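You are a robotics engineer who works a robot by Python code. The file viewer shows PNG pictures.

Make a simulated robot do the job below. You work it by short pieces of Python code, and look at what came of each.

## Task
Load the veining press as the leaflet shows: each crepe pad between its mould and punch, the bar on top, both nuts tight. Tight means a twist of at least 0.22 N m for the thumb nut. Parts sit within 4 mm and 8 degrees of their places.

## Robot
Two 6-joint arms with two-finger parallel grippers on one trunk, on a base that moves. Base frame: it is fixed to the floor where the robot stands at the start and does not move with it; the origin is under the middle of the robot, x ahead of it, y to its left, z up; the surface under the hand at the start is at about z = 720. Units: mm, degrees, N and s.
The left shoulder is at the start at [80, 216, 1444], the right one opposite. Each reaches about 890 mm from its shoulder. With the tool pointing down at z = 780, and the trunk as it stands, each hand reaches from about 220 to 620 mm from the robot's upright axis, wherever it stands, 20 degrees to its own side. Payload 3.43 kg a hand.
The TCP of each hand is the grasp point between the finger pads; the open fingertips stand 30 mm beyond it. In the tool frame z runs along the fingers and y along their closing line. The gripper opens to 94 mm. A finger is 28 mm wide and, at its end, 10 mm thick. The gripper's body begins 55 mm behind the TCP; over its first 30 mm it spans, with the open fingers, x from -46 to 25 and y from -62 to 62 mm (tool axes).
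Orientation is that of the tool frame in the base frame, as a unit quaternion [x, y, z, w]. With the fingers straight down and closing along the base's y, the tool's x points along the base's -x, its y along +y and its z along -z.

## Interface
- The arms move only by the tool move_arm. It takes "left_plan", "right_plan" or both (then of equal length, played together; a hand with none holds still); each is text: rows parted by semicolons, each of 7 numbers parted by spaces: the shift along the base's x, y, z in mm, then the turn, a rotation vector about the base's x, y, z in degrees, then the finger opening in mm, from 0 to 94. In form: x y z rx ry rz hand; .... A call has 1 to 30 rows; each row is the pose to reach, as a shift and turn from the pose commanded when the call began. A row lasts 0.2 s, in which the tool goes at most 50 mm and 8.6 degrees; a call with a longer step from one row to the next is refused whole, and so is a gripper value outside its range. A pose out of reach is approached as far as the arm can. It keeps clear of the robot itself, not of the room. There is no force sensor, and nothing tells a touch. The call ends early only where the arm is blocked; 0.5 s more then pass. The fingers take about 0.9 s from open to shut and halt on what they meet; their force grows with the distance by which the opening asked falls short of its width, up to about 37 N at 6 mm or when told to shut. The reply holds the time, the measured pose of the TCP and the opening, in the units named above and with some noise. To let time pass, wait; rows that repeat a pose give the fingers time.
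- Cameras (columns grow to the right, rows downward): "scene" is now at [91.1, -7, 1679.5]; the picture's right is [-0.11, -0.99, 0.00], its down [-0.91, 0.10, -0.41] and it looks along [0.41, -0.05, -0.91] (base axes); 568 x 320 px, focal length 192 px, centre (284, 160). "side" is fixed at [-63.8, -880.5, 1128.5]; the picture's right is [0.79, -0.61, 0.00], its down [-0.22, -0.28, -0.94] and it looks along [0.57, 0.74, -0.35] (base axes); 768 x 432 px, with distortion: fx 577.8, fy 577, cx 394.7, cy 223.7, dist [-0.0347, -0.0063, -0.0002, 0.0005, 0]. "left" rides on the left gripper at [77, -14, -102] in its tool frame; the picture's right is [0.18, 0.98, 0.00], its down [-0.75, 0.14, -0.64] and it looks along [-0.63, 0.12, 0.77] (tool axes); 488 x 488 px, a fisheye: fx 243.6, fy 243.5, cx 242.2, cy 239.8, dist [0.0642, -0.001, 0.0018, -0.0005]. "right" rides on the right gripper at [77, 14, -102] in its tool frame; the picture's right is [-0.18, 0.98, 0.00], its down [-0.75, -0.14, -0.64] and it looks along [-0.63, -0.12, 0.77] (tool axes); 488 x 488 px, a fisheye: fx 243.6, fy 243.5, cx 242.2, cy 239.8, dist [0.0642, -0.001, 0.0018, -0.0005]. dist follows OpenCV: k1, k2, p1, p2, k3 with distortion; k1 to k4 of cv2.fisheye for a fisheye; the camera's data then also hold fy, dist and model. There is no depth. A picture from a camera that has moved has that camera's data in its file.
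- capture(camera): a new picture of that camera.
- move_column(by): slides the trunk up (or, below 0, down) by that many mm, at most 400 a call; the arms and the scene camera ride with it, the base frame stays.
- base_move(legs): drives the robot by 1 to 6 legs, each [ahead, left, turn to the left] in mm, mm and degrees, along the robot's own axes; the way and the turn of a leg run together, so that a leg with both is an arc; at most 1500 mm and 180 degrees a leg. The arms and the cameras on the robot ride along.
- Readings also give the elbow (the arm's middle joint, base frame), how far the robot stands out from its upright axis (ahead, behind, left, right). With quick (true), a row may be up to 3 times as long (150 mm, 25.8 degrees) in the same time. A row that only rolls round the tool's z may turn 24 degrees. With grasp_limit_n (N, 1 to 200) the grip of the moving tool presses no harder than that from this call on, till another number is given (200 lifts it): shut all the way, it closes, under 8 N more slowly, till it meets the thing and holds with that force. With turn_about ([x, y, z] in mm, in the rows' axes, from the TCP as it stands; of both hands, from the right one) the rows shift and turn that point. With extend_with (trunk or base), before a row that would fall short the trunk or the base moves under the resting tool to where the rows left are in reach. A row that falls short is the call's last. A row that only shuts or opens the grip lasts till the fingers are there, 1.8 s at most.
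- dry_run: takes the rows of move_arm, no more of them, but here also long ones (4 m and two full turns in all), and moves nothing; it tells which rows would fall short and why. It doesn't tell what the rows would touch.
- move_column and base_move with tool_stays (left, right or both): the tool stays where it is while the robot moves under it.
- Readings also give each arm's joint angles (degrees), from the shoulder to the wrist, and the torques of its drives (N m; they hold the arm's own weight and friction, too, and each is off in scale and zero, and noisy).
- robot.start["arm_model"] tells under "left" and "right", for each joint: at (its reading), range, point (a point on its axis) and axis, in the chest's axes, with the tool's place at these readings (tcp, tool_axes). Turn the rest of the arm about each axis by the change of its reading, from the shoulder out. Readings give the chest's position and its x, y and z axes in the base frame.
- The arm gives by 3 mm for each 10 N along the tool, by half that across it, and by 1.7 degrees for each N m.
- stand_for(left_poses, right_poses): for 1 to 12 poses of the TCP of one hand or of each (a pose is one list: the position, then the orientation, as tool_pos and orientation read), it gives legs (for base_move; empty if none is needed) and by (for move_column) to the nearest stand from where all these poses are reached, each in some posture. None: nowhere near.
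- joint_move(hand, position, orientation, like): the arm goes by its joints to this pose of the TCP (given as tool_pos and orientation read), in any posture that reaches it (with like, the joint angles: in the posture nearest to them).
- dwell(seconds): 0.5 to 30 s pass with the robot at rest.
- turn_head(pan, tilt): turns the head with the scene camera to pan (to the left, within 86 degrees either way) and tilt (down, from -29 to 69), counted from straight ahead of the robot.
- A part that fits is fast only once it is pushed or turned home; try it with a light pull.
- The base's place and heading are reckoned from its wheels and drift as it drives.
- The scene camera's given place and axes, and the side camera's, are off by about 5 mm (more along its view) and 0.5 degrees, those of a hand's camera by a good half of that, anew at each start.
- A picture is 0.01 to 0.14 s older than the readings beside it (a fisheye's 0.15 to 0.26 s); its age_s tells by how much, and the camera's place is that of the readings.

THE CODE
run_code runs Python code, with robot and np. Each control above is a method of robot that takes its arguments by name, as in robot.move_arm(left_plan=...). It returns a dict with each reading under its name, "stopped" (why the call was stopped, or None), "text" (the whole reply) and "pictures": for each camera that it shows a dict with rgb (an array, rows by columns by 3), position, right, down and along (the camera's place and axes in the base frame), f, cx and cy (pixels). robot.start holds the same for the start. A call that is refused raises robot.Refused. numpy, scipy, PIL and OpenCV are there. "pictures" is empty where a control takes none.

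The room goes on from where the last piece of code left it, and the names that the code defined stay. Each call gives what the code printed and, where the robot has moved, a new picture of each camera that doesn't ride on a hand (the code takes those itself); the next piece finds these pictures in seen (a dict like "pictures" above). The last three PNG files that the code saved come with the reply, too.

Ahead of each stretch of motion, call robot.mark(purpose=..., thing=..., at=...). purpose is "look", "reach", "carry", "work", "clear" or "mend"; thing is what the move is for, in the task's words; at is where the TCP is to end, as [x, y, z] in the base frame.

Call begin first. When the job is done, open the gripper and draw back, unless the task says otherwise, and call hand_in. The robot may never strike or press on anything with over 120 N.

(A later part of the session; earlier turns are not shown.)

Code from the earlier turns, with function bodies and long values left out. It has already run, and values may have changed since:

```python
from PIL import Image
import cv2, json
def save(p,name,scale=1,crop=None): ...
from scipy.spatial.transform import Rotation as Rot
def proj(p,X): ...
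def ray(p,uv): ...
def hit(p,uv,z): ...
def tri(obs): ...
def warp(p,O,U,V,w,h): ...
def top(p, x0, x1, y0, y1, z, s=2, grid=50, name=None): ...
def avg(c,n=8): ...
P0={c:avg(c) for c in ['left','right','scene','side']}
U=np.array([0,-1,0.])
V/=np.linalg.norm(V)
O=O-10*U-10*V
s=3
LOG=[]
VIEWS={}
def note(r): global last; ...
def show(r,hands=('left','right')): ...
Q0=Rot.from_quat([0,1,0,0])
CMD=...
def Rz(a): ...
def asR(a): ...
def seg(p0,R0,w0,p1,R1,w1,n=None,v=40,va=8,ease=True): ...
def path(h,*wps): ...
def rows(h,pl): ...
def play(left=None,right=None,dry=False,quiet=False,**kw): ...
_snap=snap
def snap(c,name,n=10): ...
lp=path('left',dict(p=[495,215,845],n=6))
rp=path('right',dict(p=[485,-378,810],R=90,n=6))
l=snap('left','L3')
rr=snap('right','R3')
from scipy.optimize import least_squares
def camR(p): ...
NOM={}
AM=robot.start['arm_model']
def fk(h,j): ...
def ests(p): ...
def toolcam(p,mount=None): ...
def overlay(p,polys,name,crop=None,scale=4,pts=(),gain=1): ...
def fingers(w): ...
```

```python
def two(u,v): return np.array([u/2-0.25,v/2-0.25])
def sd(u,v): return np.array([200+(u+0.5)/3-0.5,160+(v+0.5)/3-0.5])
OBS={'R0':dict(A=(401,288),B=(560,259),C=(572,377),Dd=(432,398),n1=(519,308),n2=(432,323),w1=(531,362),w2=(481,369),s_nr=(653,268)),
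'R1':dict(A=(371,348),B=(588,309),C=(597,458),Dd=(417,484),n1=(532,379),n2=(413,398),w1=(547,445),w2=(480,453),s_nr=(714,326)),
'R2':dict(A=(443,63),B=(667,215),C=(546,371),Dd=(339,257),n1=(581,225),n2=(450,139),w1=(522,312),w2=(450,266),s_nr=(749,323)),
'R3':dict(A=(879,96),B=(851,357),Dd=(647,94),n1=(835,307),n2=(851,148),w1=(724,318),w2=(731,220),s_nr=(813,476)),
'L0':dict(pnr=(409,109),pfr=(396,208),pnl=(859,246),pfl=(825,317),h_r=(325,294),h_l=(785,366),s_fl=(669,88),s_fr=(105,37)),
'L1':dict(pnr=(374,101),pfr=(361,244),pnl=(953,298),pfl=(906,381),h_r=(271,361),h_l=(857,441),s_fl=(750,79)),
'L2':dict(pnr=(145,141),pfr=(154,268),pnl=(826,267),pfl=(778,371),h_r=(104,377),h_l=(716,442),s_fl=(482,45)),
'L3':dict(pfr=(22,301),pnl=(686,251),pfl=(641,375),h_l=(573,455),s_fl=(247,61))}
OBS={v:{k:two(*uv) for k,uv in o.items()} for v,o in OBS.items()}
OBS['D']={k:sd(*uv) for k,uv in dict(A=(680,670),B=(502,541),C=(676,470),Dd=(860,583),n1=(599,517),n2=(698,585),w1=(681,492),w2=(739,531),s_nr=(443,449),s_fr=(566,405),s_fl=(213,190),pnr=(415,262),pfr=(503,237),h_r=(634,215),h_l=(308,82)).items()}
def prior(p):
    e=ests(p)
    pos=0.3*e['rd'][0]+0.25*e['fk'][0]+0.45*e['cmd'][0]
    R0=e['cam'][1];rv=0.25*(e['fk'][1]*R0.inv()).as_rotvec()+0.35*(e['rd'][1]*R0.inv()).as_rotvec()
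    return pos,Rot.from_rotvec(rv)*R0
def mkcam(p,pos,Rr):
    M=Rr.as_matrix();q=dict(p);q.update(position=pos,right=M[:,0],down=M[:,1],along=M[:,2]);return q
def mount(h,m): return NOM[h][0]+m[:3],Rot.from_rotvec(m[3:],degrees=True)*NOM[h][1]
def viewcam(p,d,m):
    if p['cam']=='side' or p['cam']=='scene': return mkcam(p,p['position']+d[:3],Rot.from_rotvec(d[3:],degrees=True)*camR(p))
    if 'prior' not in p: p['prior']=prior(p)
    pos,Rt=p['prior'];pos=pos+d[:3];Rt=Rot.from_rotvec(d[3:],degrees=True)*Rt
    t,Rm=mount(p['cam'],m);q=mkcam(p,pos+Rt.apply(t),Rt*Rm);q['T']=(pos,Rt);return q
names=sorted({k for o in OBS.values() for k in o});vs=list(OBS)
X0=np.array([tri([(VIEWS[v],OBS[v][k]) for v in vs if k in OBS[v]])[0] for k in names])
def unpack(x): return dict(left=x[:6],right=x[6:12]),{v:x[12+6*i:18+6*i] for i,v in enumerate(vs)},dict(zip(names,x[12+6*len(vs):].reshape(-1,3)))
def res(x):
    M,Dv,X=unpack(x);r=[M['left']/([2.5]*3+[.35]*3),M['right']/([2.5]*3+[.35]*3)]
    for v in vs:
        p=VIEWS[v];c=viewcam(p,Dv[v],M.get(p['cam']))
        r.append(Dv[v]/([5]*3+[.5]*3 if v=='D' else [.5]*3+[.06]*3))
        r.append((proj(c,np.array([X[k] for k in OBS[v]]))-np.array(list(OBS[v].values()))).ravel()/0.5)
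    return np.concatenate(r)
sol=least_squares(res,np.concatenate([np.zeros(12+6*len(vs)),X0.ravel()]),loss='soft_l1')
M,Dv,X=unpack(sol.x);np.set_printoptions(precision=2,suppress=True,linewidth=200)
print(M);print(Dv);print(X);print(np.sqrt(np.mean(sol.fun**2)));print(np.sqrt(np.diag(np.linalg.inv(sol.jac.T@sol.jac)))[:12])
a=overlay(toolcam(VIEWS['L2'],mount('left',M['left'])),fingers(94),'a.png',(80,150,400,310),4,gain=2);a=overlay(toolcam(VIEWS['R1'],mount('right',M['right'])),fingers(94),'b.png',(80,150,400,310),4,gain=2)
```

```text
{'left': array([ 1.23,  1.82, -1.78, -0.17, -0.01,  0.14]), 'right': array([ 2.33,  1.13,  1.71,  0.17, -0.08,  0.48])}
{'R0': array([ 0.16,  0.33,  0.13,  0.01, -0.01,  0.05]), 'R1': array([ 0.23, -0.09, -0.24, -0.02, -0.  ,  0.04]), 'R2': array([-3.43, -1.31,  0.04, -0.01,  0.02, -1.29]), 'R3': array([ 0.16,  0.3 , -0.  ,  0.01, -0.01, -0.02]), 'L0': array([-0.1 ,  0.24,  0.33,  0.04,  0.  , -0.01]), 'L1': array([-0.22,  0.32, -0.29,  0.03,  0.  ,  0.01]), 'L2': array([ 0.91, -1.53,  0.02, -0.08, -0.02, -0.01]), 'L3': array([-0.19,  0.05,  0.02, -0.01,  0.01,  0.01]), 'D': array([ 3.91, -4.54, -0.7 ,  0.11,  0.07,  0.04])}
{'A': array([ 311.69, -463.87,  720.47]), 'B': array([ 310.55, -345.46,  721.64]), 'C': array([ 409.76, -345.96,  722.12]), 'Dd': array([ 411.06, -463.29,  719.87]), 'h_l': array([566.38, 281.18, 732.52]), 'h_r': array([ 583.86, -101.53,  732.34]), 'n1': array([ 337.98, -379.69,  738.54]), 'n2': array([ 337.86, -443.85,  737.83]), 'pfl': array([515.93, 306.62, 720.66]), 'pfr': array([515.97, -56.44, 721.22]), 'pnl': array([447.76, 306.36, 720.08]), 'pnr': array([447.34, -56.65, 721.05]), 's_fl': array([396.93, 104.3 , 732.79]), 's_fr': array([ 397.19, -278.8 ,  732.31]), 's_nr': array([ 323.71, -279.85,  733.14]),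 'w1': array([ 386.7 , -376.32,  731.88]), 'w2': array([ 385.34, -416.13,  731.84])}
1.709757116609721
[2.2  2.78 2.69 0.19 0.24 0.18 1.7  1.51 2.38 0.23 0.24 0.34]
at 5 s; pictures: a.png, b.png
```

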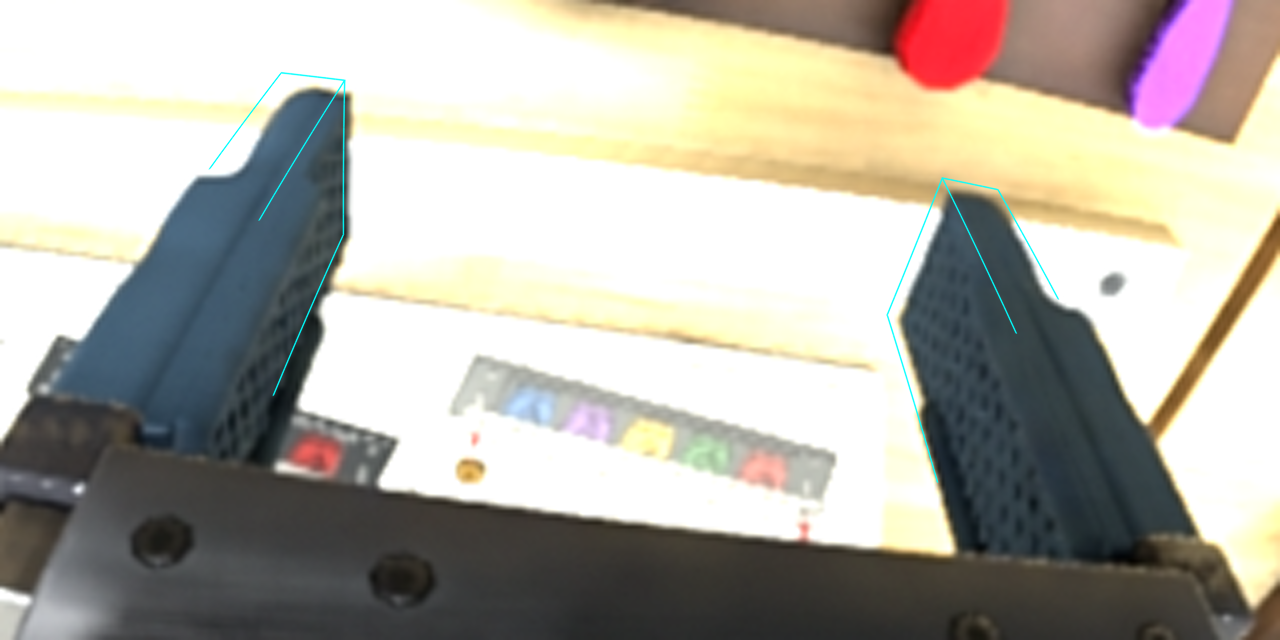

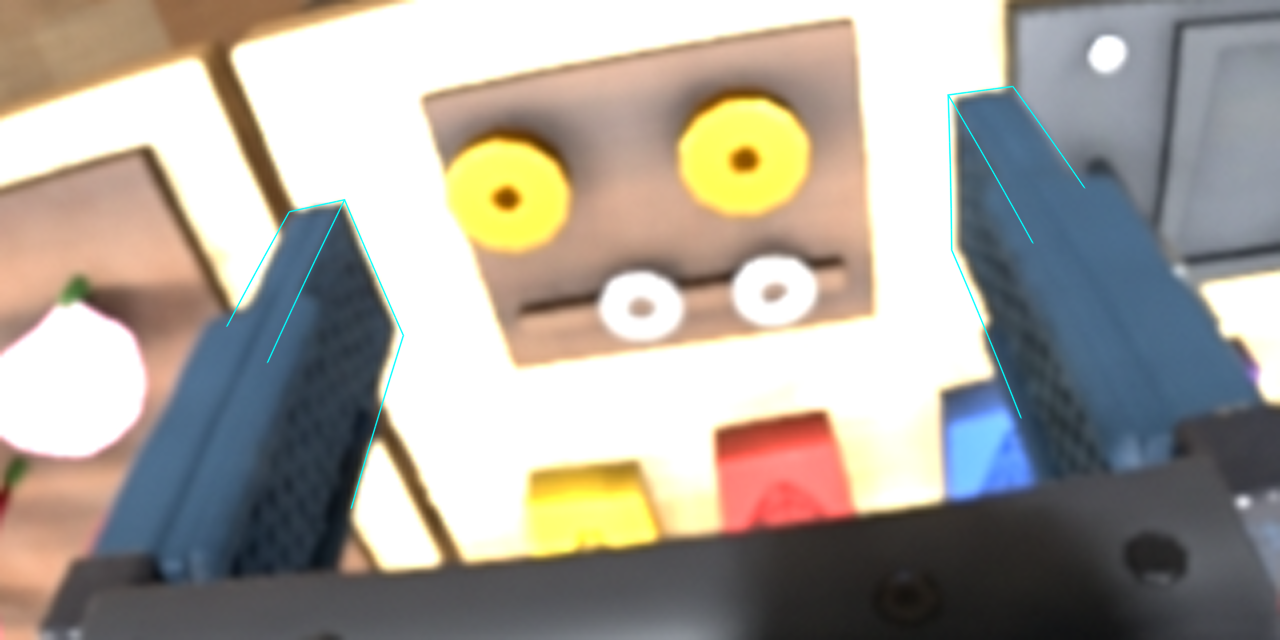

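```python
from scipy.ndimage import map_coordinates, gaussian_filter1d
PAR={};PRI={}
def setp(n,v,sig=None,mu=None):
    PAR[n]=np.array(v,float).ravel()
    PRI[n]=(np.array(v if mu is None else mu,float).ravel(),np.broadcast_to(np.array(1e3 if sig is None else sig,float),PAR[n].shape).copy())
def solve(blocks,free=None,iters=6,verbose=True,c=1.5):
    # block: (deps, fn, tag)
    if free is None: free=sorted({d for b in blocks for d in b[0]})
    idx={};k=0
    for n in free: idx[n]=k;k+=len(PAR[n])
    for it in range(iters):
        H=np.zeros((k,k));g=np.zeros(k);allr=[]
        for n in free:
            i=idx[n];m=len(PAR[n]);w=1/PRI[n][1]**2;H[range(i,i+m),range(i,i+m)]+=w;g[i:i+m]+=w*(PAR[n]-PRI[n][0])
        for deps,fn,tag in blocks:
            r=fn();allr.append(r);cols=[];J=[]
            if len(r)==0: continue
            for n in deps:
                if n not in idx: continue
                for j in range(len(PAR[n])):
                    if PRI[n][1][j]<1e-3: continue
                    o=PAR[n][j];PAR[n][j]=o+1e-3;J.append((fn()-r)/1e-3);PAR[n][j]=o;cols.append(idx[n]+j)
            if not cols: continue
            J=np.array(J).T;w=1/(1+(r/c)**2) if it>0 else 1/np.sqrt(1+(r/c)**2)
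            H[np.ix_(cols,cols)]+=J.T@(J*w[:,None]);g[cols]+=J.T@(w*r)
        dx=-np.linalg.solve(H,g)
        for n in free: PAR[n]+=dx[idx[n]:idx[n]+len(PAR[n])]
        if np.abs(dx).max()<0.005: break
    C=np.sqrt(np.diag(np.linalg.inv(H)));global SIG
    SIG={n:C[idx[n]:idx[n]+len(PAR[n])] for n in free}
    if verbose: print('median |r|',np.median(np.abs(np.concatenate(allr))),'n',sum(map(len,allr)))
def pp(*ns):
    for n in ns: print(n,PAR[n],'+-',SIG.get(n))
setp('m_left',[0,0,0,0,0,0],[2.5]*3+[.35]*3);setp('m_right',np.zeros(6),[2.5]*3+[.35]*3)
def addview(v,loose=False):
    setp('v_'+v,np.zeros(6),[5]*3+[.5]*3 if VIEWS[v]['cam'] in('side','scene') else ([3,3,3,.3,.3,1.5] if loose else [.5]*3+[.06]*3))
for v in VIEWS: addview(v,v in('R2','L2'));PAR['v_'+v][:]=Dv[v]
_cc={}
def cam(v):
    p=VIEWS[v];m=PAR.get('m_'+p['cam'],np.zeros(6));key=(id(p),PAR['v_'+v].tobytes(),m.tobytes())
    if key not in _cc:
        if len(_cc)>3000:_cc.clear()
        _cc[key]=viewcam(p,PAR['v_'+v],m)
    return _cc[key]
def vdeps(v): return ['v_'+v]+(['m_'+VIEWS[v]['cam']] if VIEWS[v]['cam'] in CMD else [])
def tcam(v): return toolcam(VIEWS[v],mount(VIEWS[v]['cam'],PAR['m_'+VIEWS[v]['cam']]))
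def gmask(v):
    p=VIEWS[v]
    if 'mask' in p: return p['mask']
    H,W=p['rgb'].shape[:2];m=np.ones((H,W),np.uint8)
    if p['cam'] in CMD:
        yy,xx=np.mgrid[:H,:W];m[np.hypot(xx-p['cx'],yy-p['cy'])>262]=0
        c=tcam(v);w=p['w']
        boxes=[((-46,26),(-64,64),(-90,-54))]
        for sg in(1,-1): boxes+=[((-15,15),(sg*(w/2-.7),sg*(w/2+11)),(-60,31)),((-16,16),(sg*(w/2-.7),sg*(w/2+17)),(-60,6))]
        for b in boxes:
            pts=np.array([(x,y,z) for x in np.linspace(*b[0],2) for y in np.linspace(*b[1],2) for z in b[2]])
            cv2.fillConvexPoly(m,cv2.convexHull(np.round(proj(c,pts)).astype(np.int32)),0)
        m[300:]=0
    m[:3]=0;m[-3:]=0;m[:,:3]=0;m[:,-3:]=0
    p['mask']=cv2.erode(m,np.ones((3,3),np.uint8));return p['mask']
def measure(p,uv,nrm,rng=2.5,chan=None,minG=6,sign=0):
    t=np.arange(-rng-1.5,rng+1.51,0.25);S_=uv[:,None]+nrm[:,None]*t[None,:,None]
    if 'spl' not in p:
        from scipy.ndimage import spline_filter
        p['spl']=[spline_filter(np.asarray(p['rgb'],float)[...,k],3) for k in range(3)]
    tg=np.stack([-nrm[:,1],nrm[:,0]],1)[:,None]
    V=np.mean([np.stack([map_coordinates(p['spl'][k],[(S_+o*tg)[...,1],(S_+o*tg)[...,0]],order=3,prefilter=False,mode='nearest') for k in range(3)],-1) for o in(-.7,0,.7)],0)
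    G=gaussian_filter1d(V,2,axis=1,order=1)*4
    if chan is None: g=np.linalg.norm(G,axis=-1)
    else:
        g=G@np.array(chan,float);g=np.abs(g) if sign==0 else g*sign
    ins=np.where(np.abs(t)<=rng+1e-6)[0];k=ins[np.argmax(g[:,ins],1)];ar=np.arange(len(uv))
    a,b,c=g[ar,k-1],g[ar,k],g[ar,k+1];ok=(b>=a)&(b>=c)&(b>minG)
    off=t[k]+0.25*0.5*(a-c)/np.minimum(a-2*b+c,-1e-9)
    return uv+nrm*off[:,None],ok
def edgeblock(v,deps,segfn,sel=None,step=3,rng=2.5,sig=0.5,tool=False,usemask=True,trim=0.12,tag='',**kw):
    # segfn() -> (n,2,3) segments
    cf=(lambda:tcam(v)) if tool else (lambda:cam(v))
    c=cf();Sg=segfn();I=[];T=[]
    for i in (range(len(Sg)) if sel is None else sel):
        l=np.linalg.norm(np.diff(proj(c,Sg[i]),axis=0));n=max(1,min(40,int(l/step)))
        tt=trim+(1-2*trim)*(np.arange(n)+.5)/n;I+=[i]*n;T+=list(tt)
    I=np.array(I,int);T=np.array(T)[:,None]
    pt=lambda Sg,T: Sg[I,0]*(1-T)+Sg[I,1]*T
    uv=proj(c,pt(Sg,T));tg=proj(c,pt(Sg,T+1e-3))-uv;tg/=np.linalg.norm(tg,axis=1,keepdims=True);nr=np.stack([tg[:,1],-tg[:,0]],1)
    m,ok=measure(VIEWS[v],uv,nr,rng,**kw)
    H,W=VIEWS[v]['rgb'].shape[:2];ok&=(uv[:,0]>3)&(uv[:,0]<W-4)&(uv[:,1]>3)&(uv[:,1]<H-4)
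    if usemask:
        mk=gmask(v);ok&=mk[np.clip(np.round(uv[:,1]).astype(int),0,H-1),np.clip(np.round(uv[:,0]).astype(int),0,W-1)]>0
    I=I[ok];T=T[ok];m=m[ok];nr=nr[ok]
    fn=lambda: ((proj(cf(),pt(segfn(),T))-m)*nr).sum(1)/sig
    return (list(deps)+(['m_'+VIEWS[v]['cam']] if tool else vdeps(v)),fn,dict(v=v,m=m,segfn=segfn,sel=sel,tool=tool,tag=tag))
def showblocks(v,blocks,name,crop=None,scale=3,gain=1):
    bs=[b for b in blocks if b[2].get('v')==v];polys=[];pts=[]
    for b in bs:
        if 'segfn' in b[2]:
            Sg=b[2]['segfn']()
            if b[2]['tool']: pos,Rt=cam(v)['T'];Sg=Rt.apply(Sg.reshape(-1,3)).reshape(-1,2,3)+pos
            polys+=list(Sg if b[2]['sel'] is None else Sg[list(b[2]['sel'])])
        pts+=list(b[2]['m'])
    return overlay(cam(v),polys,name,crop,scale,pts,gain)
def place(poly,x,y,a,z):
    c,s=np.cos(np.radians(a)),np.sin(np.radians(a));poly=np.asarray(poly,float)
    return np.stack([x+c*poly[:,0]-s*poly[:,1],y+s*poly[:,0]+c*poly[:,1],np.full(len(poly),z)],1)
def loop(X): return np.stack([X,np.roll(X,-1,0)],1)
def prism(Xt,Xb): return np.concatenate([loop(Xt),loop(Xb),np.stack([Xt,Xb],1)])
def silsel(C,Sg):
    # CCW polygon seen from above; silhouette edges of a convex prism
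    n=len(Sg)//3;e=Sg[:n,1]-Sg[:n,0];up=Sg[0,0]-Sg[n,0];nr=np.cross(e,up)
    front=((C-Sg[:n,0])*nr).sum(1)>0
    return [i+n*int(front[i]) for i in range(n)]+[2*n+i for i in range(n) if front[i]!=front[i-1]],front
def rect(a,b): return np.array([(-a/2,-b/2),(a/2,-b/2),(a/2,b/2),(-a/2,b/2)])
def trap(l,wn,wf): return np.array([(-l/2,-wn/2),(l/2,-wf/2),(l/2,wf/2),(-l/2,wn/2)])
def circ(r,n=24): a=np.arange(n)*2*np.pi/n;return np.stack([r*np.cos(a),r*np.sin(a)],1)
def ptblock(v,n,uv,sig=0.5): return ([n]+vdeps(v),lambda:(proj(cam(v),PAR[n])-uv)/sig,dict(v=v,m=[uv]))
for k in X: setp('x_'+k,X[k])
PB=[ptblock(v,'x_'+k,uv,0.7) for v,o in OBS.items() for k,uv in o.items()]
setp('scr',[25,-62,28,50],[1.5,5,5,5]);setp('fing',[13.5,30,0],[1,.3,.4])
SC={'left':[(241,570),(360,589),(648,618),(740,622)],'right':[(226,633),(318,629),(614,599),(738,579)]}
def scrblock(v):
    h=VIEWS[v]['cam'];uv=np.array([two(*a) for a in SC[h]])
    def fn():
        x,z,a,b=PAR['scr'];return (proj(tcam(v),np.array([(x,-b,z),(x,-a,z),(x,a,z),(x,b,z)]))-uv).ravel()/0.5
    return (['scr','m_'+h],fn,dict(v=v,m=uv))
SB=[scrblock('L2'),scrblock('R1')]
def fsegs(w):
    hw,z,dw=PAR['fing'];out=[]
    for sg in(1,-1):
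        y=sg*(w/2+dw);out+=[[(-hw,y,z),(hw,y,z)],[(hw,y+sg,z),(hw,y+sg*6,z)],[(-hw,y,z-2),(-hw,y,z-20)]]
    return np.array(out)
def fblock(v,rng=3): return edgeblock(v,['fing'],lambda:fsegs(94.05),tool=True,usemask=False,rng=rng,sig=0.8,minG=15)
PAR['m_right'][:]=M['right']
solve(PB+SB);pp('m_left','m_right','scr')
for it in range(2):
    FB=[fblock(v) for v in('L2','L3','R1','R3')];solve(PB+SB+FB)
pp('m_left','m_right','scr','fing',*['v_'+v for v in VIEWS]);print([b[1]() for b in SB])
showblocks('L3',FB+SB,'a.png',(80,150,400,330),4,1.5);a=showblocks('R3',FB,'b.png',(80,150,400,330),4,1.5)
```

```text
median |r| 0.23036336731631685 n 170
m_left [ 2.16  0.25 -0.93 -0.1  -0.04  0.16] +- [1.08 0.48 1.63 0.15 0.22 0.15]
m_right [ 1.37 -0.19  1.33  0.06  0.07  0.21] +- [1.04 0.59 1.63 0.13 0.2  0.17]
scr [ 23.76 -62.75  21.29  38.6 ] +- [1.33 1.88 0.61 1.09]
median |r| 0.18526655691392313 n 326
median |r| 0.18449969373479902 n 326
m_left [ 1.98 -0.   -0.26 -0.26 -0.09  0.1 ] +- [0.63 0.36 0.84 0.1  0.18 0.11]
m_right [ 0.9  -0.21  2.08 -0.06  0.11  0.18] +- [0.61 0.35 0.81 0.09 0.17 0.11]
scr [ 23.18 -61.87  21.39  38.81] +- [0.68 0.69 0.33 0.58]
fing [13.41 29.97  0.  ] +- [0.14 0.3  0.28]
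v_L0 [-0.04  0.1   0.16  0.02  0.   -0.01] +- [0.42 0.42 0.46 0.06 0.06 0.06]
v_R0 [ 0.08 -0.01  0.1  -0.   -0.01  0.01] +- [0.43 0.41 0.48 0.06 0.06 0.06]
v_L1 [-0.01  0.17 -0.2   0.01 -0.   -0.  ] +- [0.39 0.42 0.45 0.06 0.06 0.06]
v_R1 [-0.06 -0.17 -0.2  -0.01  0.01  0.01] +- [0.43 0.39 0.46 0.06 0.06 0.06]
v_L2 [ 1.27 -1.39  0.23 -0.27 -0.   -0.09] +- [0.83 0.88 0.73 0.2  0.27 0.13]
v_R2 [-3.84 -1.96  0.2  -0.04  0.08 -2.12] +- [0.77 0.76 1.01 0.27 0.28 0.24]
v_L3 [-0.   -0.17  0.11 -0.02  0.    0.  ] +- [0.42 0.47 0.46 0.06 0.06 0.06]
v_R3 [ 0.08  0.21  0.02  0.   -0.   -0.03] +- [0.48 0.44 0.47 0.06 0.06 0.06]
v_D [ 3.28 -2.84  0.11 -0.02  0.09 -0.05] +- [3.12 2.25 3.33 0.18 0.3  0.13]
[array([-0.21,  0.29,  0.42,  0.04, -0.32, -0.61, -0.88, -0.49]), array([-1.77,  0.39, -0.37,  0.49,  0.45,  0.2 , -0.24, -0.47])]
at 5 s; pictures: a.png, b.png
```

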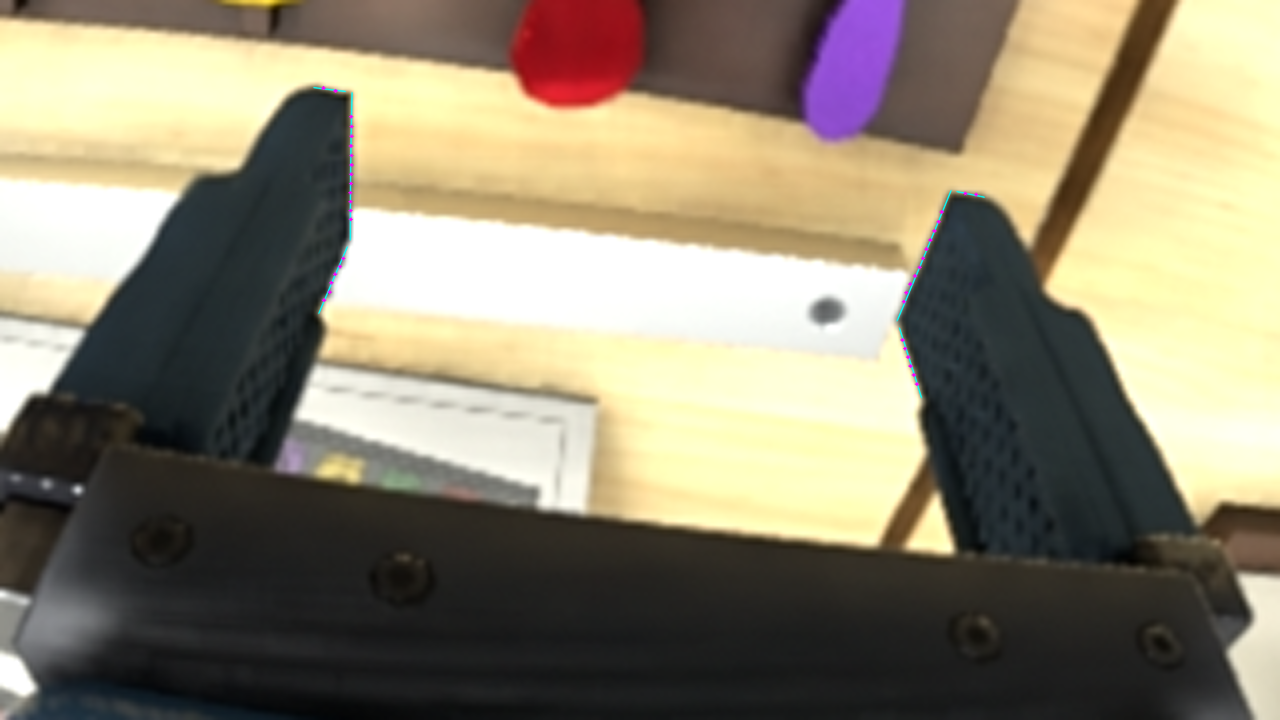

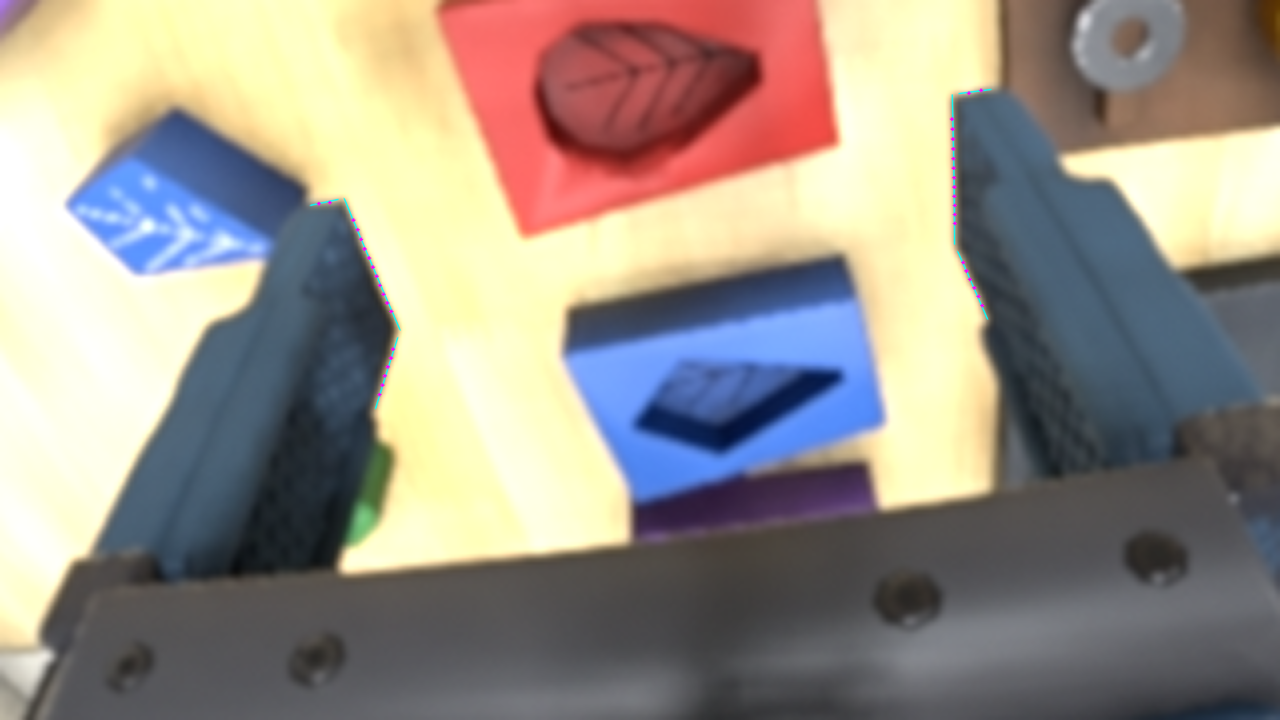

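```python
setp('zt',[719],2)
setp('ms',[68,42,53,19],5)
COL=['red','green','yellow','purple','blue']
def corners_pose(v,uvs,z):
    Xc=hit(cam(v),np.array(uvs),z);n=(Xc[0]+Xc[3])/2;f=(Xc[1]+Xc[2])/2;c=(n+f)/2
    print(c,np.degrees(np.arctan2(*(f-n)[[1,0]])),np.linalg.norm(f-n),np.linalg.norm(Xc[0]-Xc[3]),np.linalg.norm(Xc[1]-Xc[2]))
    return [c[0],c[1],np.degrees(np.arctan2(*(f-n)[[1,0]]))]
setp('mo_yellow',corners_pose('R3',[two(504,82),two(294,112),two(333,254),two(521,206)],738))
setp('mo_red',corners_pose('R3',[two(560,272),two(381,303),two(423,417),two(579,371)],738))
setp('mo_blue',corners_pose('R3',[two(587,448),two(442,478),two(477,551),two(602,511)],738))
setp('mo_green',corners_pose('L1',[two(124,126),two(145,261),two(228,249),two(195,110)],738))
setp('mo_purple',corners_pose('L0',[two(134,103),two(137,200),two(198,194),two(188,98)],738))
setp('ntray',[361,-404.7,0,100,118,3.5],[9,9,9,9,9,2]);setp('ptray',[481.7,125,0,68,363,3.5],[9,9,9,9,9,2]);setp('base',[360.4,-87.3,0,100,416,12],[9,9,9,9,9,3]);setp('bar',[575.1,89.8,2.6,32,423,13],[9,9,9,9,9,3])
def boxsegs(n):
    x,y,a,l,w,h=PAR[n];z=PAR['zt'][0];q=rect(l,w);return prism(place(q,x,y,a,z+h),place(q,x,y,a,z))
def mosegs(n):
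    x,y,a=PAR[n];l,wn,wf,h=PAR['ms'];z=PAR['zt'][0];q=trap(l,wn,wf);return prism(place(q,x,y,a,z+h),place(q,x,y,a,z))
def silblock(v,deps,fn,drop=(),**kw):
    sel,front=silsel(cam(v)['position'],fn());n=len(front)
    return edgeblock(v,deps,fn,[i for i in sel if i%n not in drop],**kw)
SEE={'R0':'ntray base red yellow green','R1':'ntray base green','R2':'ntray base red yellow blue','R3':'ntray red yellow blue','L0':'ptray base green purple blue bar','L1':'ptray base green purple bar','L2':'ptray base green bar','L3':'ptray base bar','D':'ntray ptray base red yellow blue purple green'}
def sceneblocks(rng):
    B=[]
    for v,ss in SEE.items():
        for o in ss.split():
            if o in COL: B.append(silblock(v,['mo_'+o,'ms','zt'],lambda o=o:mosegs('mo_'+o),rng=rng,minG=10,tag=o))
            else: B.append(silblock(v,[o,'zt'],lambda o=o:boxsegs(o),rng=rng,step=5,minG=10,trim=0.05,tag=o))
    return B
PB=[ptblock(v,'x_'+k,uv,0.7) for v,o in OBS.items() for k,uv in o.items() if k[0] in 'nwsh']
for rng in(4,2.5,2):
    EB=sceneblocks(rng);solve(PB+SB+FB+EB)
pp('m_left','m_right','fing','zt','ms',*['mo_'+c for c in COL],'ntray','ptray','base','bar',*['v_'+v for v in VIEWS],*[k for k in PAR if k[:3] in('x_n','x_w','x_s','x_h')])
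showblocks('R3',EB,'a.png',(120,20,460,300),3.5);showblocks('L1',EB,'b.png',(0,0,488,250),2.8);a=showblocks('D',EB,'c.png',(210,180,570,400),3.6)
```

```text
[ 496.35 -451.59  738.  ] -2.048950088718172 67.54591857305898 41.13306118222815 50.97579421773022
[ 484.6 -381.7  738. ] 3.8980298627457275 66.19352835870941 41.162519585718336 51.637894483452065
[ 479.74 -299.55  738.  ] 9.182203741708511 67.47232514721335 40.33425206796057 52.07587435665296
[ 490.33 -151.82  738.  ] 9.347126345099307 68.32158522614044 39.90175490788006 50.2864819838454
[ 481.12 -226.51  738.  ] 2.2133793977974827 68.44491955417047 43.821376970425874 52.793114044998894
median |r| 0.22952452827557734 n 2601
median |r| 0.24008135101599362 n 2620
median |r| 0.2539073168841847 n 2661
m_left [ 2.89 -0.51 -2.29 -0.28  0.06 -0.03] +- [0.46 0.19 0.64 0.05 0.11 0.06]
m_right [ 2.3   0.51  0.19  0.04 -0.01  0.35] +- [0.41 0.19 0.63 0.05 0.07 0.06]
fing [13.58 30.02  0.72] +- [0.13 0.29 0.21]
zt [719.16] +- [0.67]
ms [69.35 41.36 53.37 18.95] +- [0.11 0.14 0.15 0.13]
mo_red [ 485.03 -381.75    2.92] +- [0.4  0.33 0.17]
mo_green [ 489.54 -152.58    9.5 ] +- [0.4  0.28 0.22]
mo_yellow [ 495.97 -453.59   -2.05] +- [0.43 0.38 0.14]
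mo_purple [ 480.15 -228.97    3.12] +- [0.4  0.32 0.34]
mo_blue [ 480.18 -298.86    7.64] +- [0.39 0.31 0.23]
ntray [ 360.67 -404.54    0.22   99.9   119.67    4.3 ] +- [0.4  0.33 0.08 0.19 0.21 0.21]
ptray [479.43 122.29   0.1   70.27 362.72   3.47] +- [0.49 0.38 0.06 0.15 0.62 0.33]
base [359.7  -87.86   0.15  99.36 421.    12.03] +- [0.4  0.3  0.06 0.23 0.48 0.24]
bar [576.68  88.74   2.7   26.11 424.67  12.6 ] +- [0.53 0.43 0.06 0.33 0.92 0.55]
v_L0 [ 0.02 -0.12  0.27  0.05 -0.07 -0.04] +- [0.36 0.35 0.3  0.05 0.05 0.04]
v_R0 [ 0.01  0.7   0.9  -0.01 -0.05  0.24] +- [0.36 0.36 0.37 0.05 0.05 0.04]
v_L1 [ 0.05  0.28 -0.94 -0.04  0.01  0.03] +- [0.29 0.31 0.27 0.04 0.06 0.04]
v_R1 [ 0.25  0.   -0.08 -0.06  0.01  0.14] +- [0.33 0.34 0.34 0.05 0.06 0.04]
v_L2 [ 1.79 -1.94 -0.05 -0.19  0.34 -0.  ] +- [0.47 0.51 0.31 0.09 0.15 0.05]
v_R2 [-3.96 -1.1  -0.21 -0.09 -0.23 -2.01] +- [0.42 0.36 0.33 0.09 0.13 0.05]
v_L3 [-0.48 -0.23 -0.31 -0.05  0.07  0.01] +- [0.36 0.41 0.33 0.05 0.06 0.04]
v_R3 [ 0.15 -0.54  0.21 -0.02  0.04 -0.42] +- [0.36 0.38 0.29 0.05 0.05 0.05]
v_D [ 6.03  0.31 -5.46 -0.05 -0.45  0.21] +- [1.16 0.91 1.29 0.04 0.07 0.06]
x_h_l [564.02 279.33 732.55] +- [1.06 1.17 1.5 ]
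x_h_r [ 581.61 -102.5   733.93] +- [0.87 0.75 1.38]
x_n1 [ 337.74 -379.46  740.08] +- [0.53 0.49 0.92]
x_n2 [ 337.36 -443.61  739.77] +- [0.54 0.49 0.88]
x_s_fl [394.99 101.86 733.02] +- [0.58 0.49 1.07]
x_s_fr [ 396.47 -279.52  733.8 ] +- [0.94 1.08 1.16]
x_s_nr [ 323.85 -279.14  733.65] +- [0.57 0.72 1.07]
x_w1 [ 386.46 -376.26  733.24] +- [0.55 0.51 0.96]
x_w2 [ 384.95 -416.09  733.54] +- [0.54 0.5  0.93]
at 5 s; pictures: a.png, b.png, c.png
```

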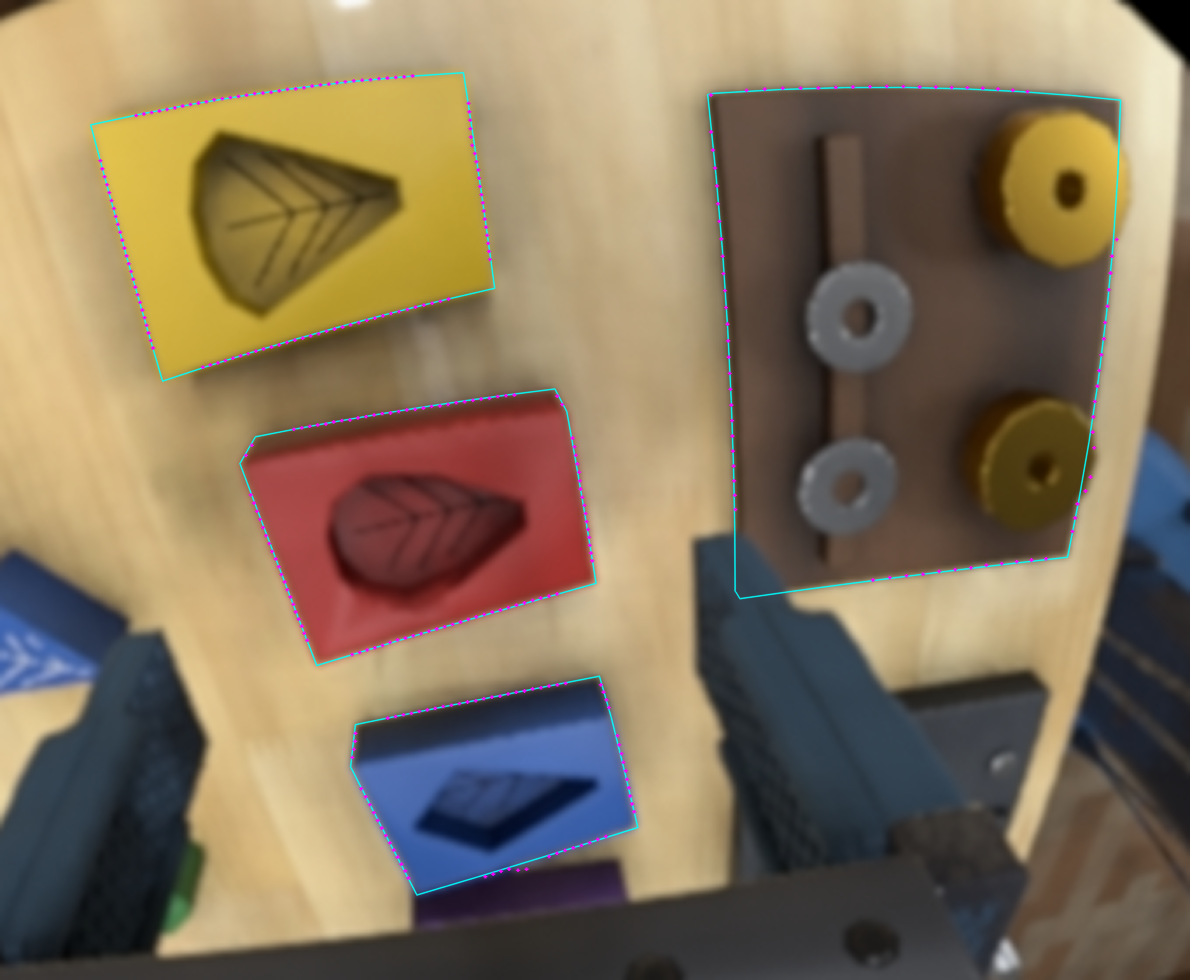

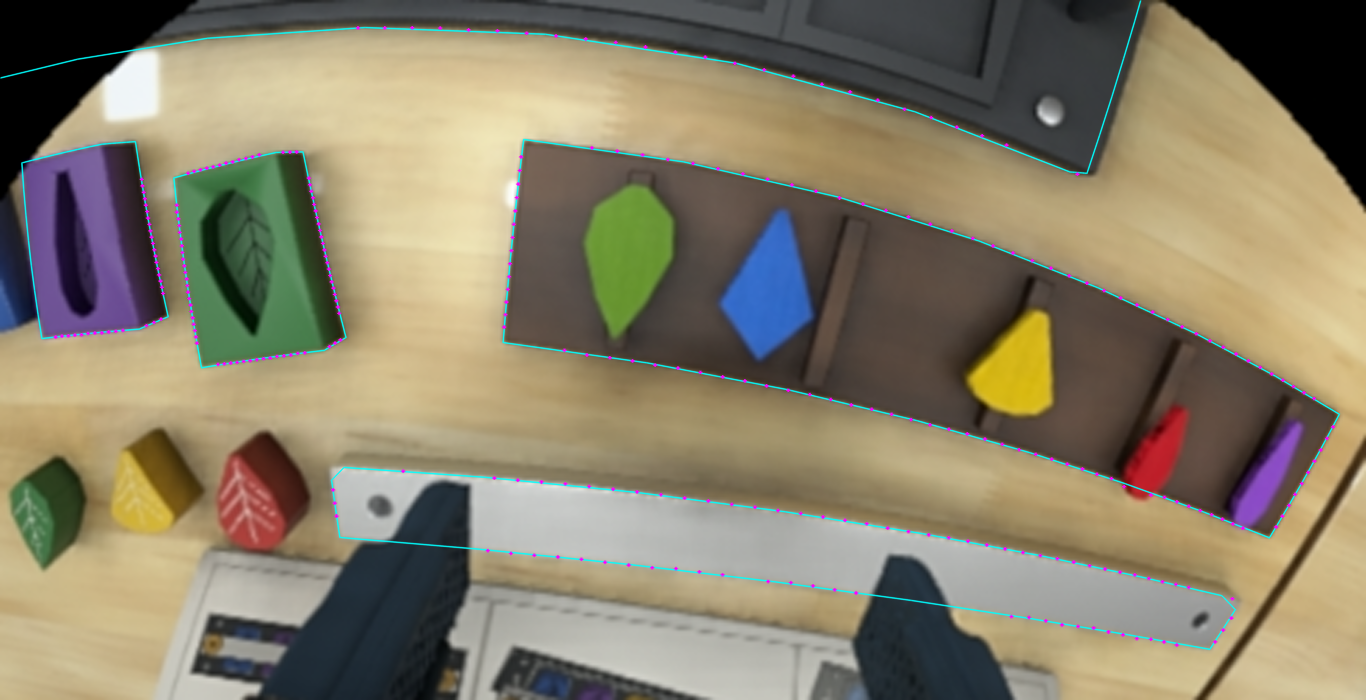

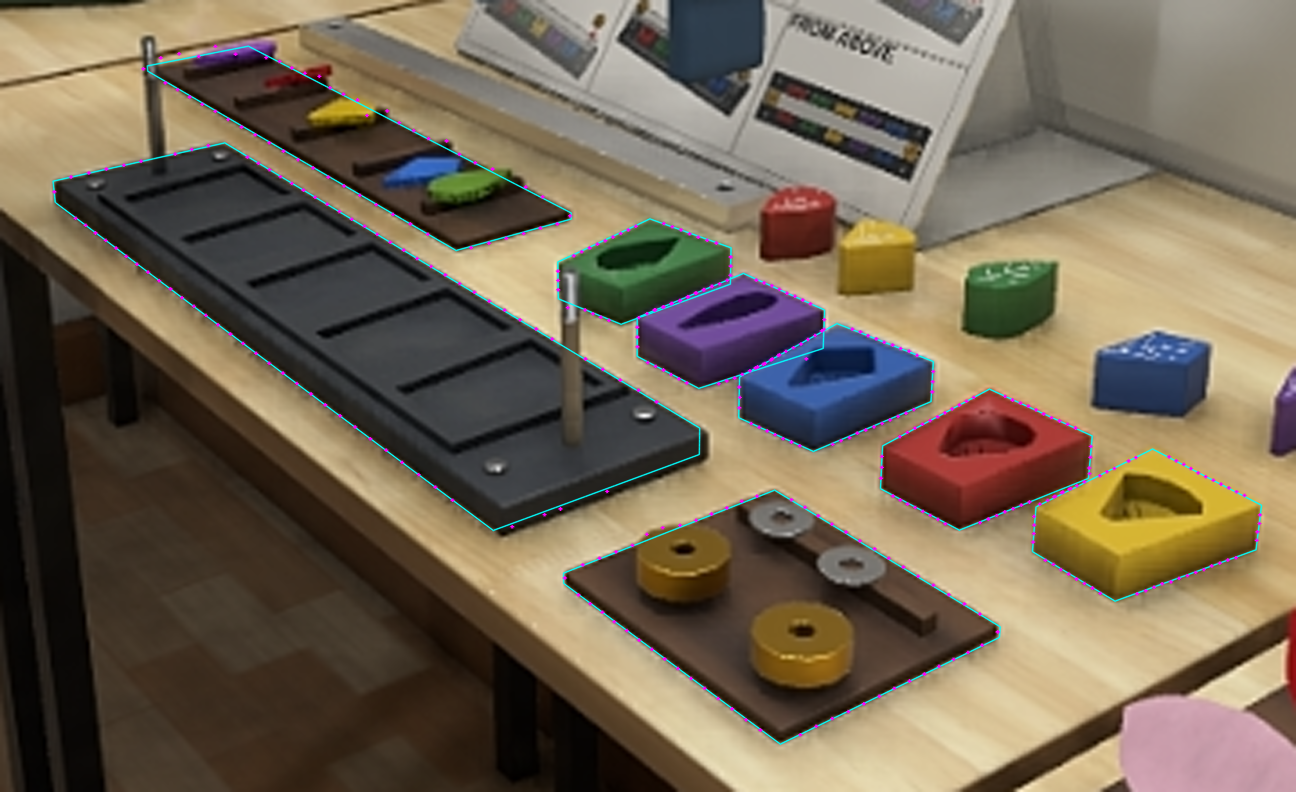

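```python
for v in('R3','L3'): PRI['v_'+v]=(np.zeros(6),np.array([1,1,1,.1,.1,.5]))
PAR['base'][4]=429;PAR['bar'][[0,3]]=[573.5,32]
def sceneblocks(rng):
    B=[]
    for v,ss in SEE.items():
        for o in ss.split():
            if o in COL: B.append(silblock(v,['mo_'+o,'ms','zt'],lambda o=o:mosegs('mo_'+o),rng=rng,minG=10,tag=o))
            elif o=='bar': B.append(edgeblock(v,[o,'zt'],lambda o=o:boxsegs(o),sel=range(4),rng=rng,step=5,minG=8,trim=0.05,tag=o,chan=(-.7,0,1)))
            else: B.append(silblock(v,[o,'zt'],lambda o=o:boxsegs(o),rng=rng,step=5,minG=10,trim=0.05,tag=o))
    return B
for rng in(4,2.5,2):
    EB=sceneblocks(rng);solve(PB+SB+FB+EB)
pp('m_left','m_right','fing','zt','ms',*['mo_'+c for c in COL],'ntray','ptray','base','bar',*['v_'+v for v in VIEWS])
def topg(v,x0,x1,y0,y1,z,s,gain=1,grid=50,name=None):
    c=dict(cam(v));c['rgb']=np.clip(c['rgb']*gain,0,255);return top(c,x0,x1,y0,y1,z,s,grid,name)
Image.fromarray(np.concatenate([topg(v,300,420,-320,140,735,3,2) for v in('R0','R1','D')]+[topg('L0',350,420,-320,140,735,3,2)])).save('a.png')
Image.fromarray(np.concatenate([topg(v,350,420,-120,140,735,5,2.5,10) for v in('L0','L1','L2')])).save('b.png')
def zat(v,uv,xy):
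    c=cam(v);d=ray(c,uv);t=((np.array(xy)-c['position'][:2])@d[:2])/(d[:2]@d[:2]);return c['position']+t*d
print(zat('D',np.array([210+569.5/3.6-.5,180+269.5/3.6-.5]),(360,-279)),zat('D',np.array([210+149/3.6-.5,180+37.5/3.6-.5]),(359,103)))
```

```text
median |r| 0.2073148333286442 n 2720
median |r| 0.20377137684431462 n 2711
median |r| 0.20268310723574126 n 2711
m_left [ 2.81 -0.15 -1.41 -0.24 -0.12  0.06] +- [0.5  0.2  0.72 0.05 0.11 0.07]
m_right [ 1.95 -0.08  0.94 -0.06 -0.02  0.18] +- [0.46 0.2  0.71 0.06 0.08 0.07]
fing [13.52 29.98  0.45] +- [0.14 0.29 0.25]
zt [718.47] +- [0.81]
ms [69.37 41.38 53.4  18.99] +- [0.12 0.14 0.15 0.13]
mo_red [ 485.1  -381.95    2.52] +- [0.56 0.37 0.17]
mo_green [ 490.15 -152.47    9.27] +- [0.54 0.31 0.22]
mo_yellow [ 495.52 -453.95   -2.5 ] +- [0.59 0.43 0.15]
mo_purple [ 480.63 -228.82    2.92] +- [0.54 0.34 0.34]
mo_blue [ 480.8  -298.86    7.33] +- [0.54 0.34 0.24]
ntray [ 360.6  -404.18   -0.01   99.49  119.35    4.97] +- [0.53 0.37 0.09 0.2  0.22 0.21]
ptray [480.47 122.06   0.01  70.06 361.34   4.66] +- [0.61 0.5  0.07 0.16 0.73 0.3 ]
base [360.51 -88.36   0.03  99.2  429.71  12.2 ] +- [0.51 0.32 0.06 0.23 0.52 0.23]
bar [573.71  87.91   2.61  32.23 421.23  15.28] +- [0.67 0.51 0.07 0.12 0.95 0.52]
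v_L0 [-0.16  0.05 -0.07  0.03 -0.01 -0.03] +- [0.37 0.36 0.33 0.05 0.05 0.04]
v_R0 [-0.03  0.33  0.64  0.02 -0.03  0.03] +- [0.37 0.37 0.38 0.05 0.05 0.05]
v_L1 [ 0.07  0.3  -0.65  0.    0.01  0.02] +- [0.33 0.33 0.3  0.05 0.05 0.04]
v_R1 [ 0.2  -0.02 -0.21 -0.03  0.01 -0.02] +- [0.35 0.36 0.35 0.05 0.06 0.05]
v_L2 [ 1.14 -2.71  0.49 -0.03 -0.05  0.01] +- [0.52 0.48 0.35 0.07 0.15 0.05]
v_R2 [-4.11 -1.54 -0.02  0.03 -0.19 -2.38] +- [0.46 0.45 0.36 0.09 0.13 0.06]
v_L3 [-0.27 -0.88  0.89 -0.14  0.02  0.02] +- [0.48 0.56 0.4  0.07 0.09 0.06]
v_R3 [ 0.13 -1.25  0.52 -0.03 -0.02 -1.04] +- [0.52 0.54 0.35 0.08 0.08 0.07]
v_D [ 5.29  0.31 -3.8  -0.03 -0.25  0.08] +- [1.22 1.04 1.26 0.04 0.07 0.07]
[ 360.36 -279.25  807.  ] [361.48 101.94 806.35]
at 5 s; pictures: a.png, b.png
```

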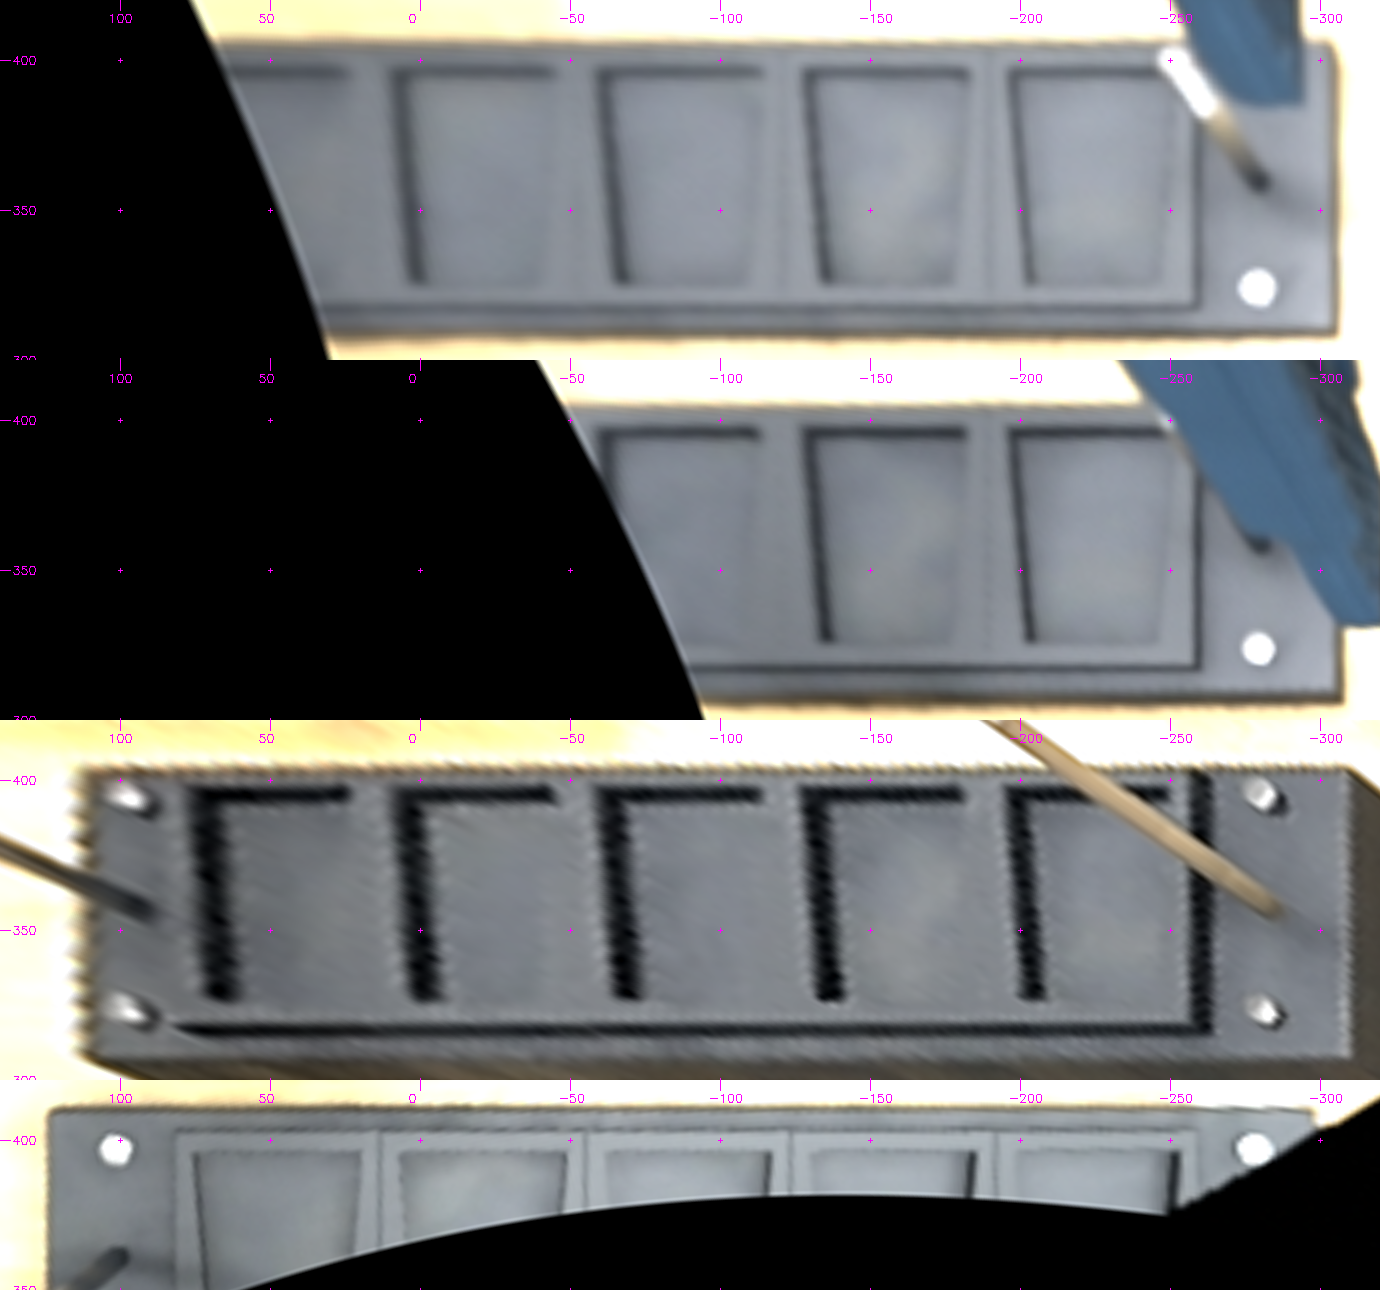

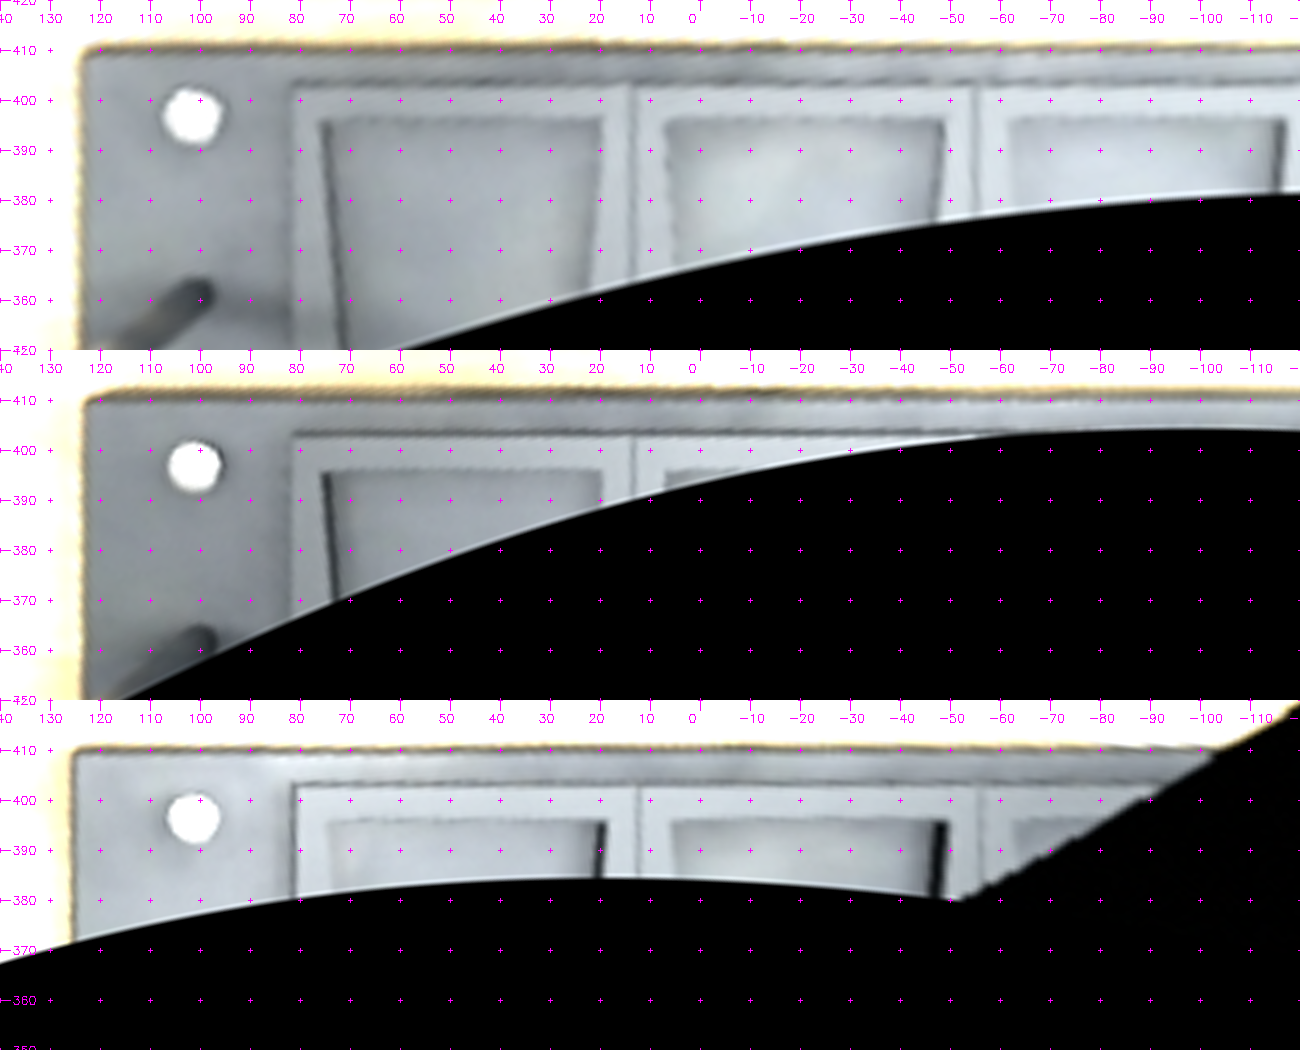

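```python
def seg(p0,R0,w0,p1,R1,w1,n=None,v=40,va=8,ease=True):
    p0=np.array(p0,float);p1=np.array(p1,float);rv=(R1*R0.inv()).as_rotvec(degrees=True)
    f=1.45 if ease else 1
    if n is None: n=max(1,int(np.ceil(f*max(np.linalg.norm(p1-p0)/v,np.linalg.norm(rv)/va))))
    out=[]
    for i in range(1,n+1):
        t=i/n;s=0.1*t+0.9*(3*t*t-2*t**3) if ease else t
        out.append((p0+(p1-p0)*s,Rot.from_rotvec(rv*s,degrees=True)*R0,w0+(w1-w0)*t))
    return out
x,y,a=PAR['mo_red']
robot.mark(purpose='reach',thing='red mould',at=[x,y,757])
r=play(right=path('right',dict(p=[x,y,757],R=90+a,w=84,n=5),dict(w=0,n=1)),grasp_limit_n=25)
rr=snap('right','R4');addview('R4');save(rr,'a.png',2)
```

```text
t 8.1 stopped None chest [0.1, 1.3, 1332.5]
right [485.9, -381.6, 757.0] [-0.13 -0.   92.43] w 69.6 j [22.2, 13.2, 0.0, 78.7, -0.1, -91.7, -114.6] tq [-0.03, 12.84, -0.23, 6.58, 0.1, 0.07, -0.03]
 cmd [ 485.1 -381.9  757. ] [ 0.    0.   92.52] err [0.8 0.3 0. ]
TEXT ["right joints allow a turn about the tool's z of: [280.0, -50.0]"]
at 8 s; pictures: scene, side, a.png
```

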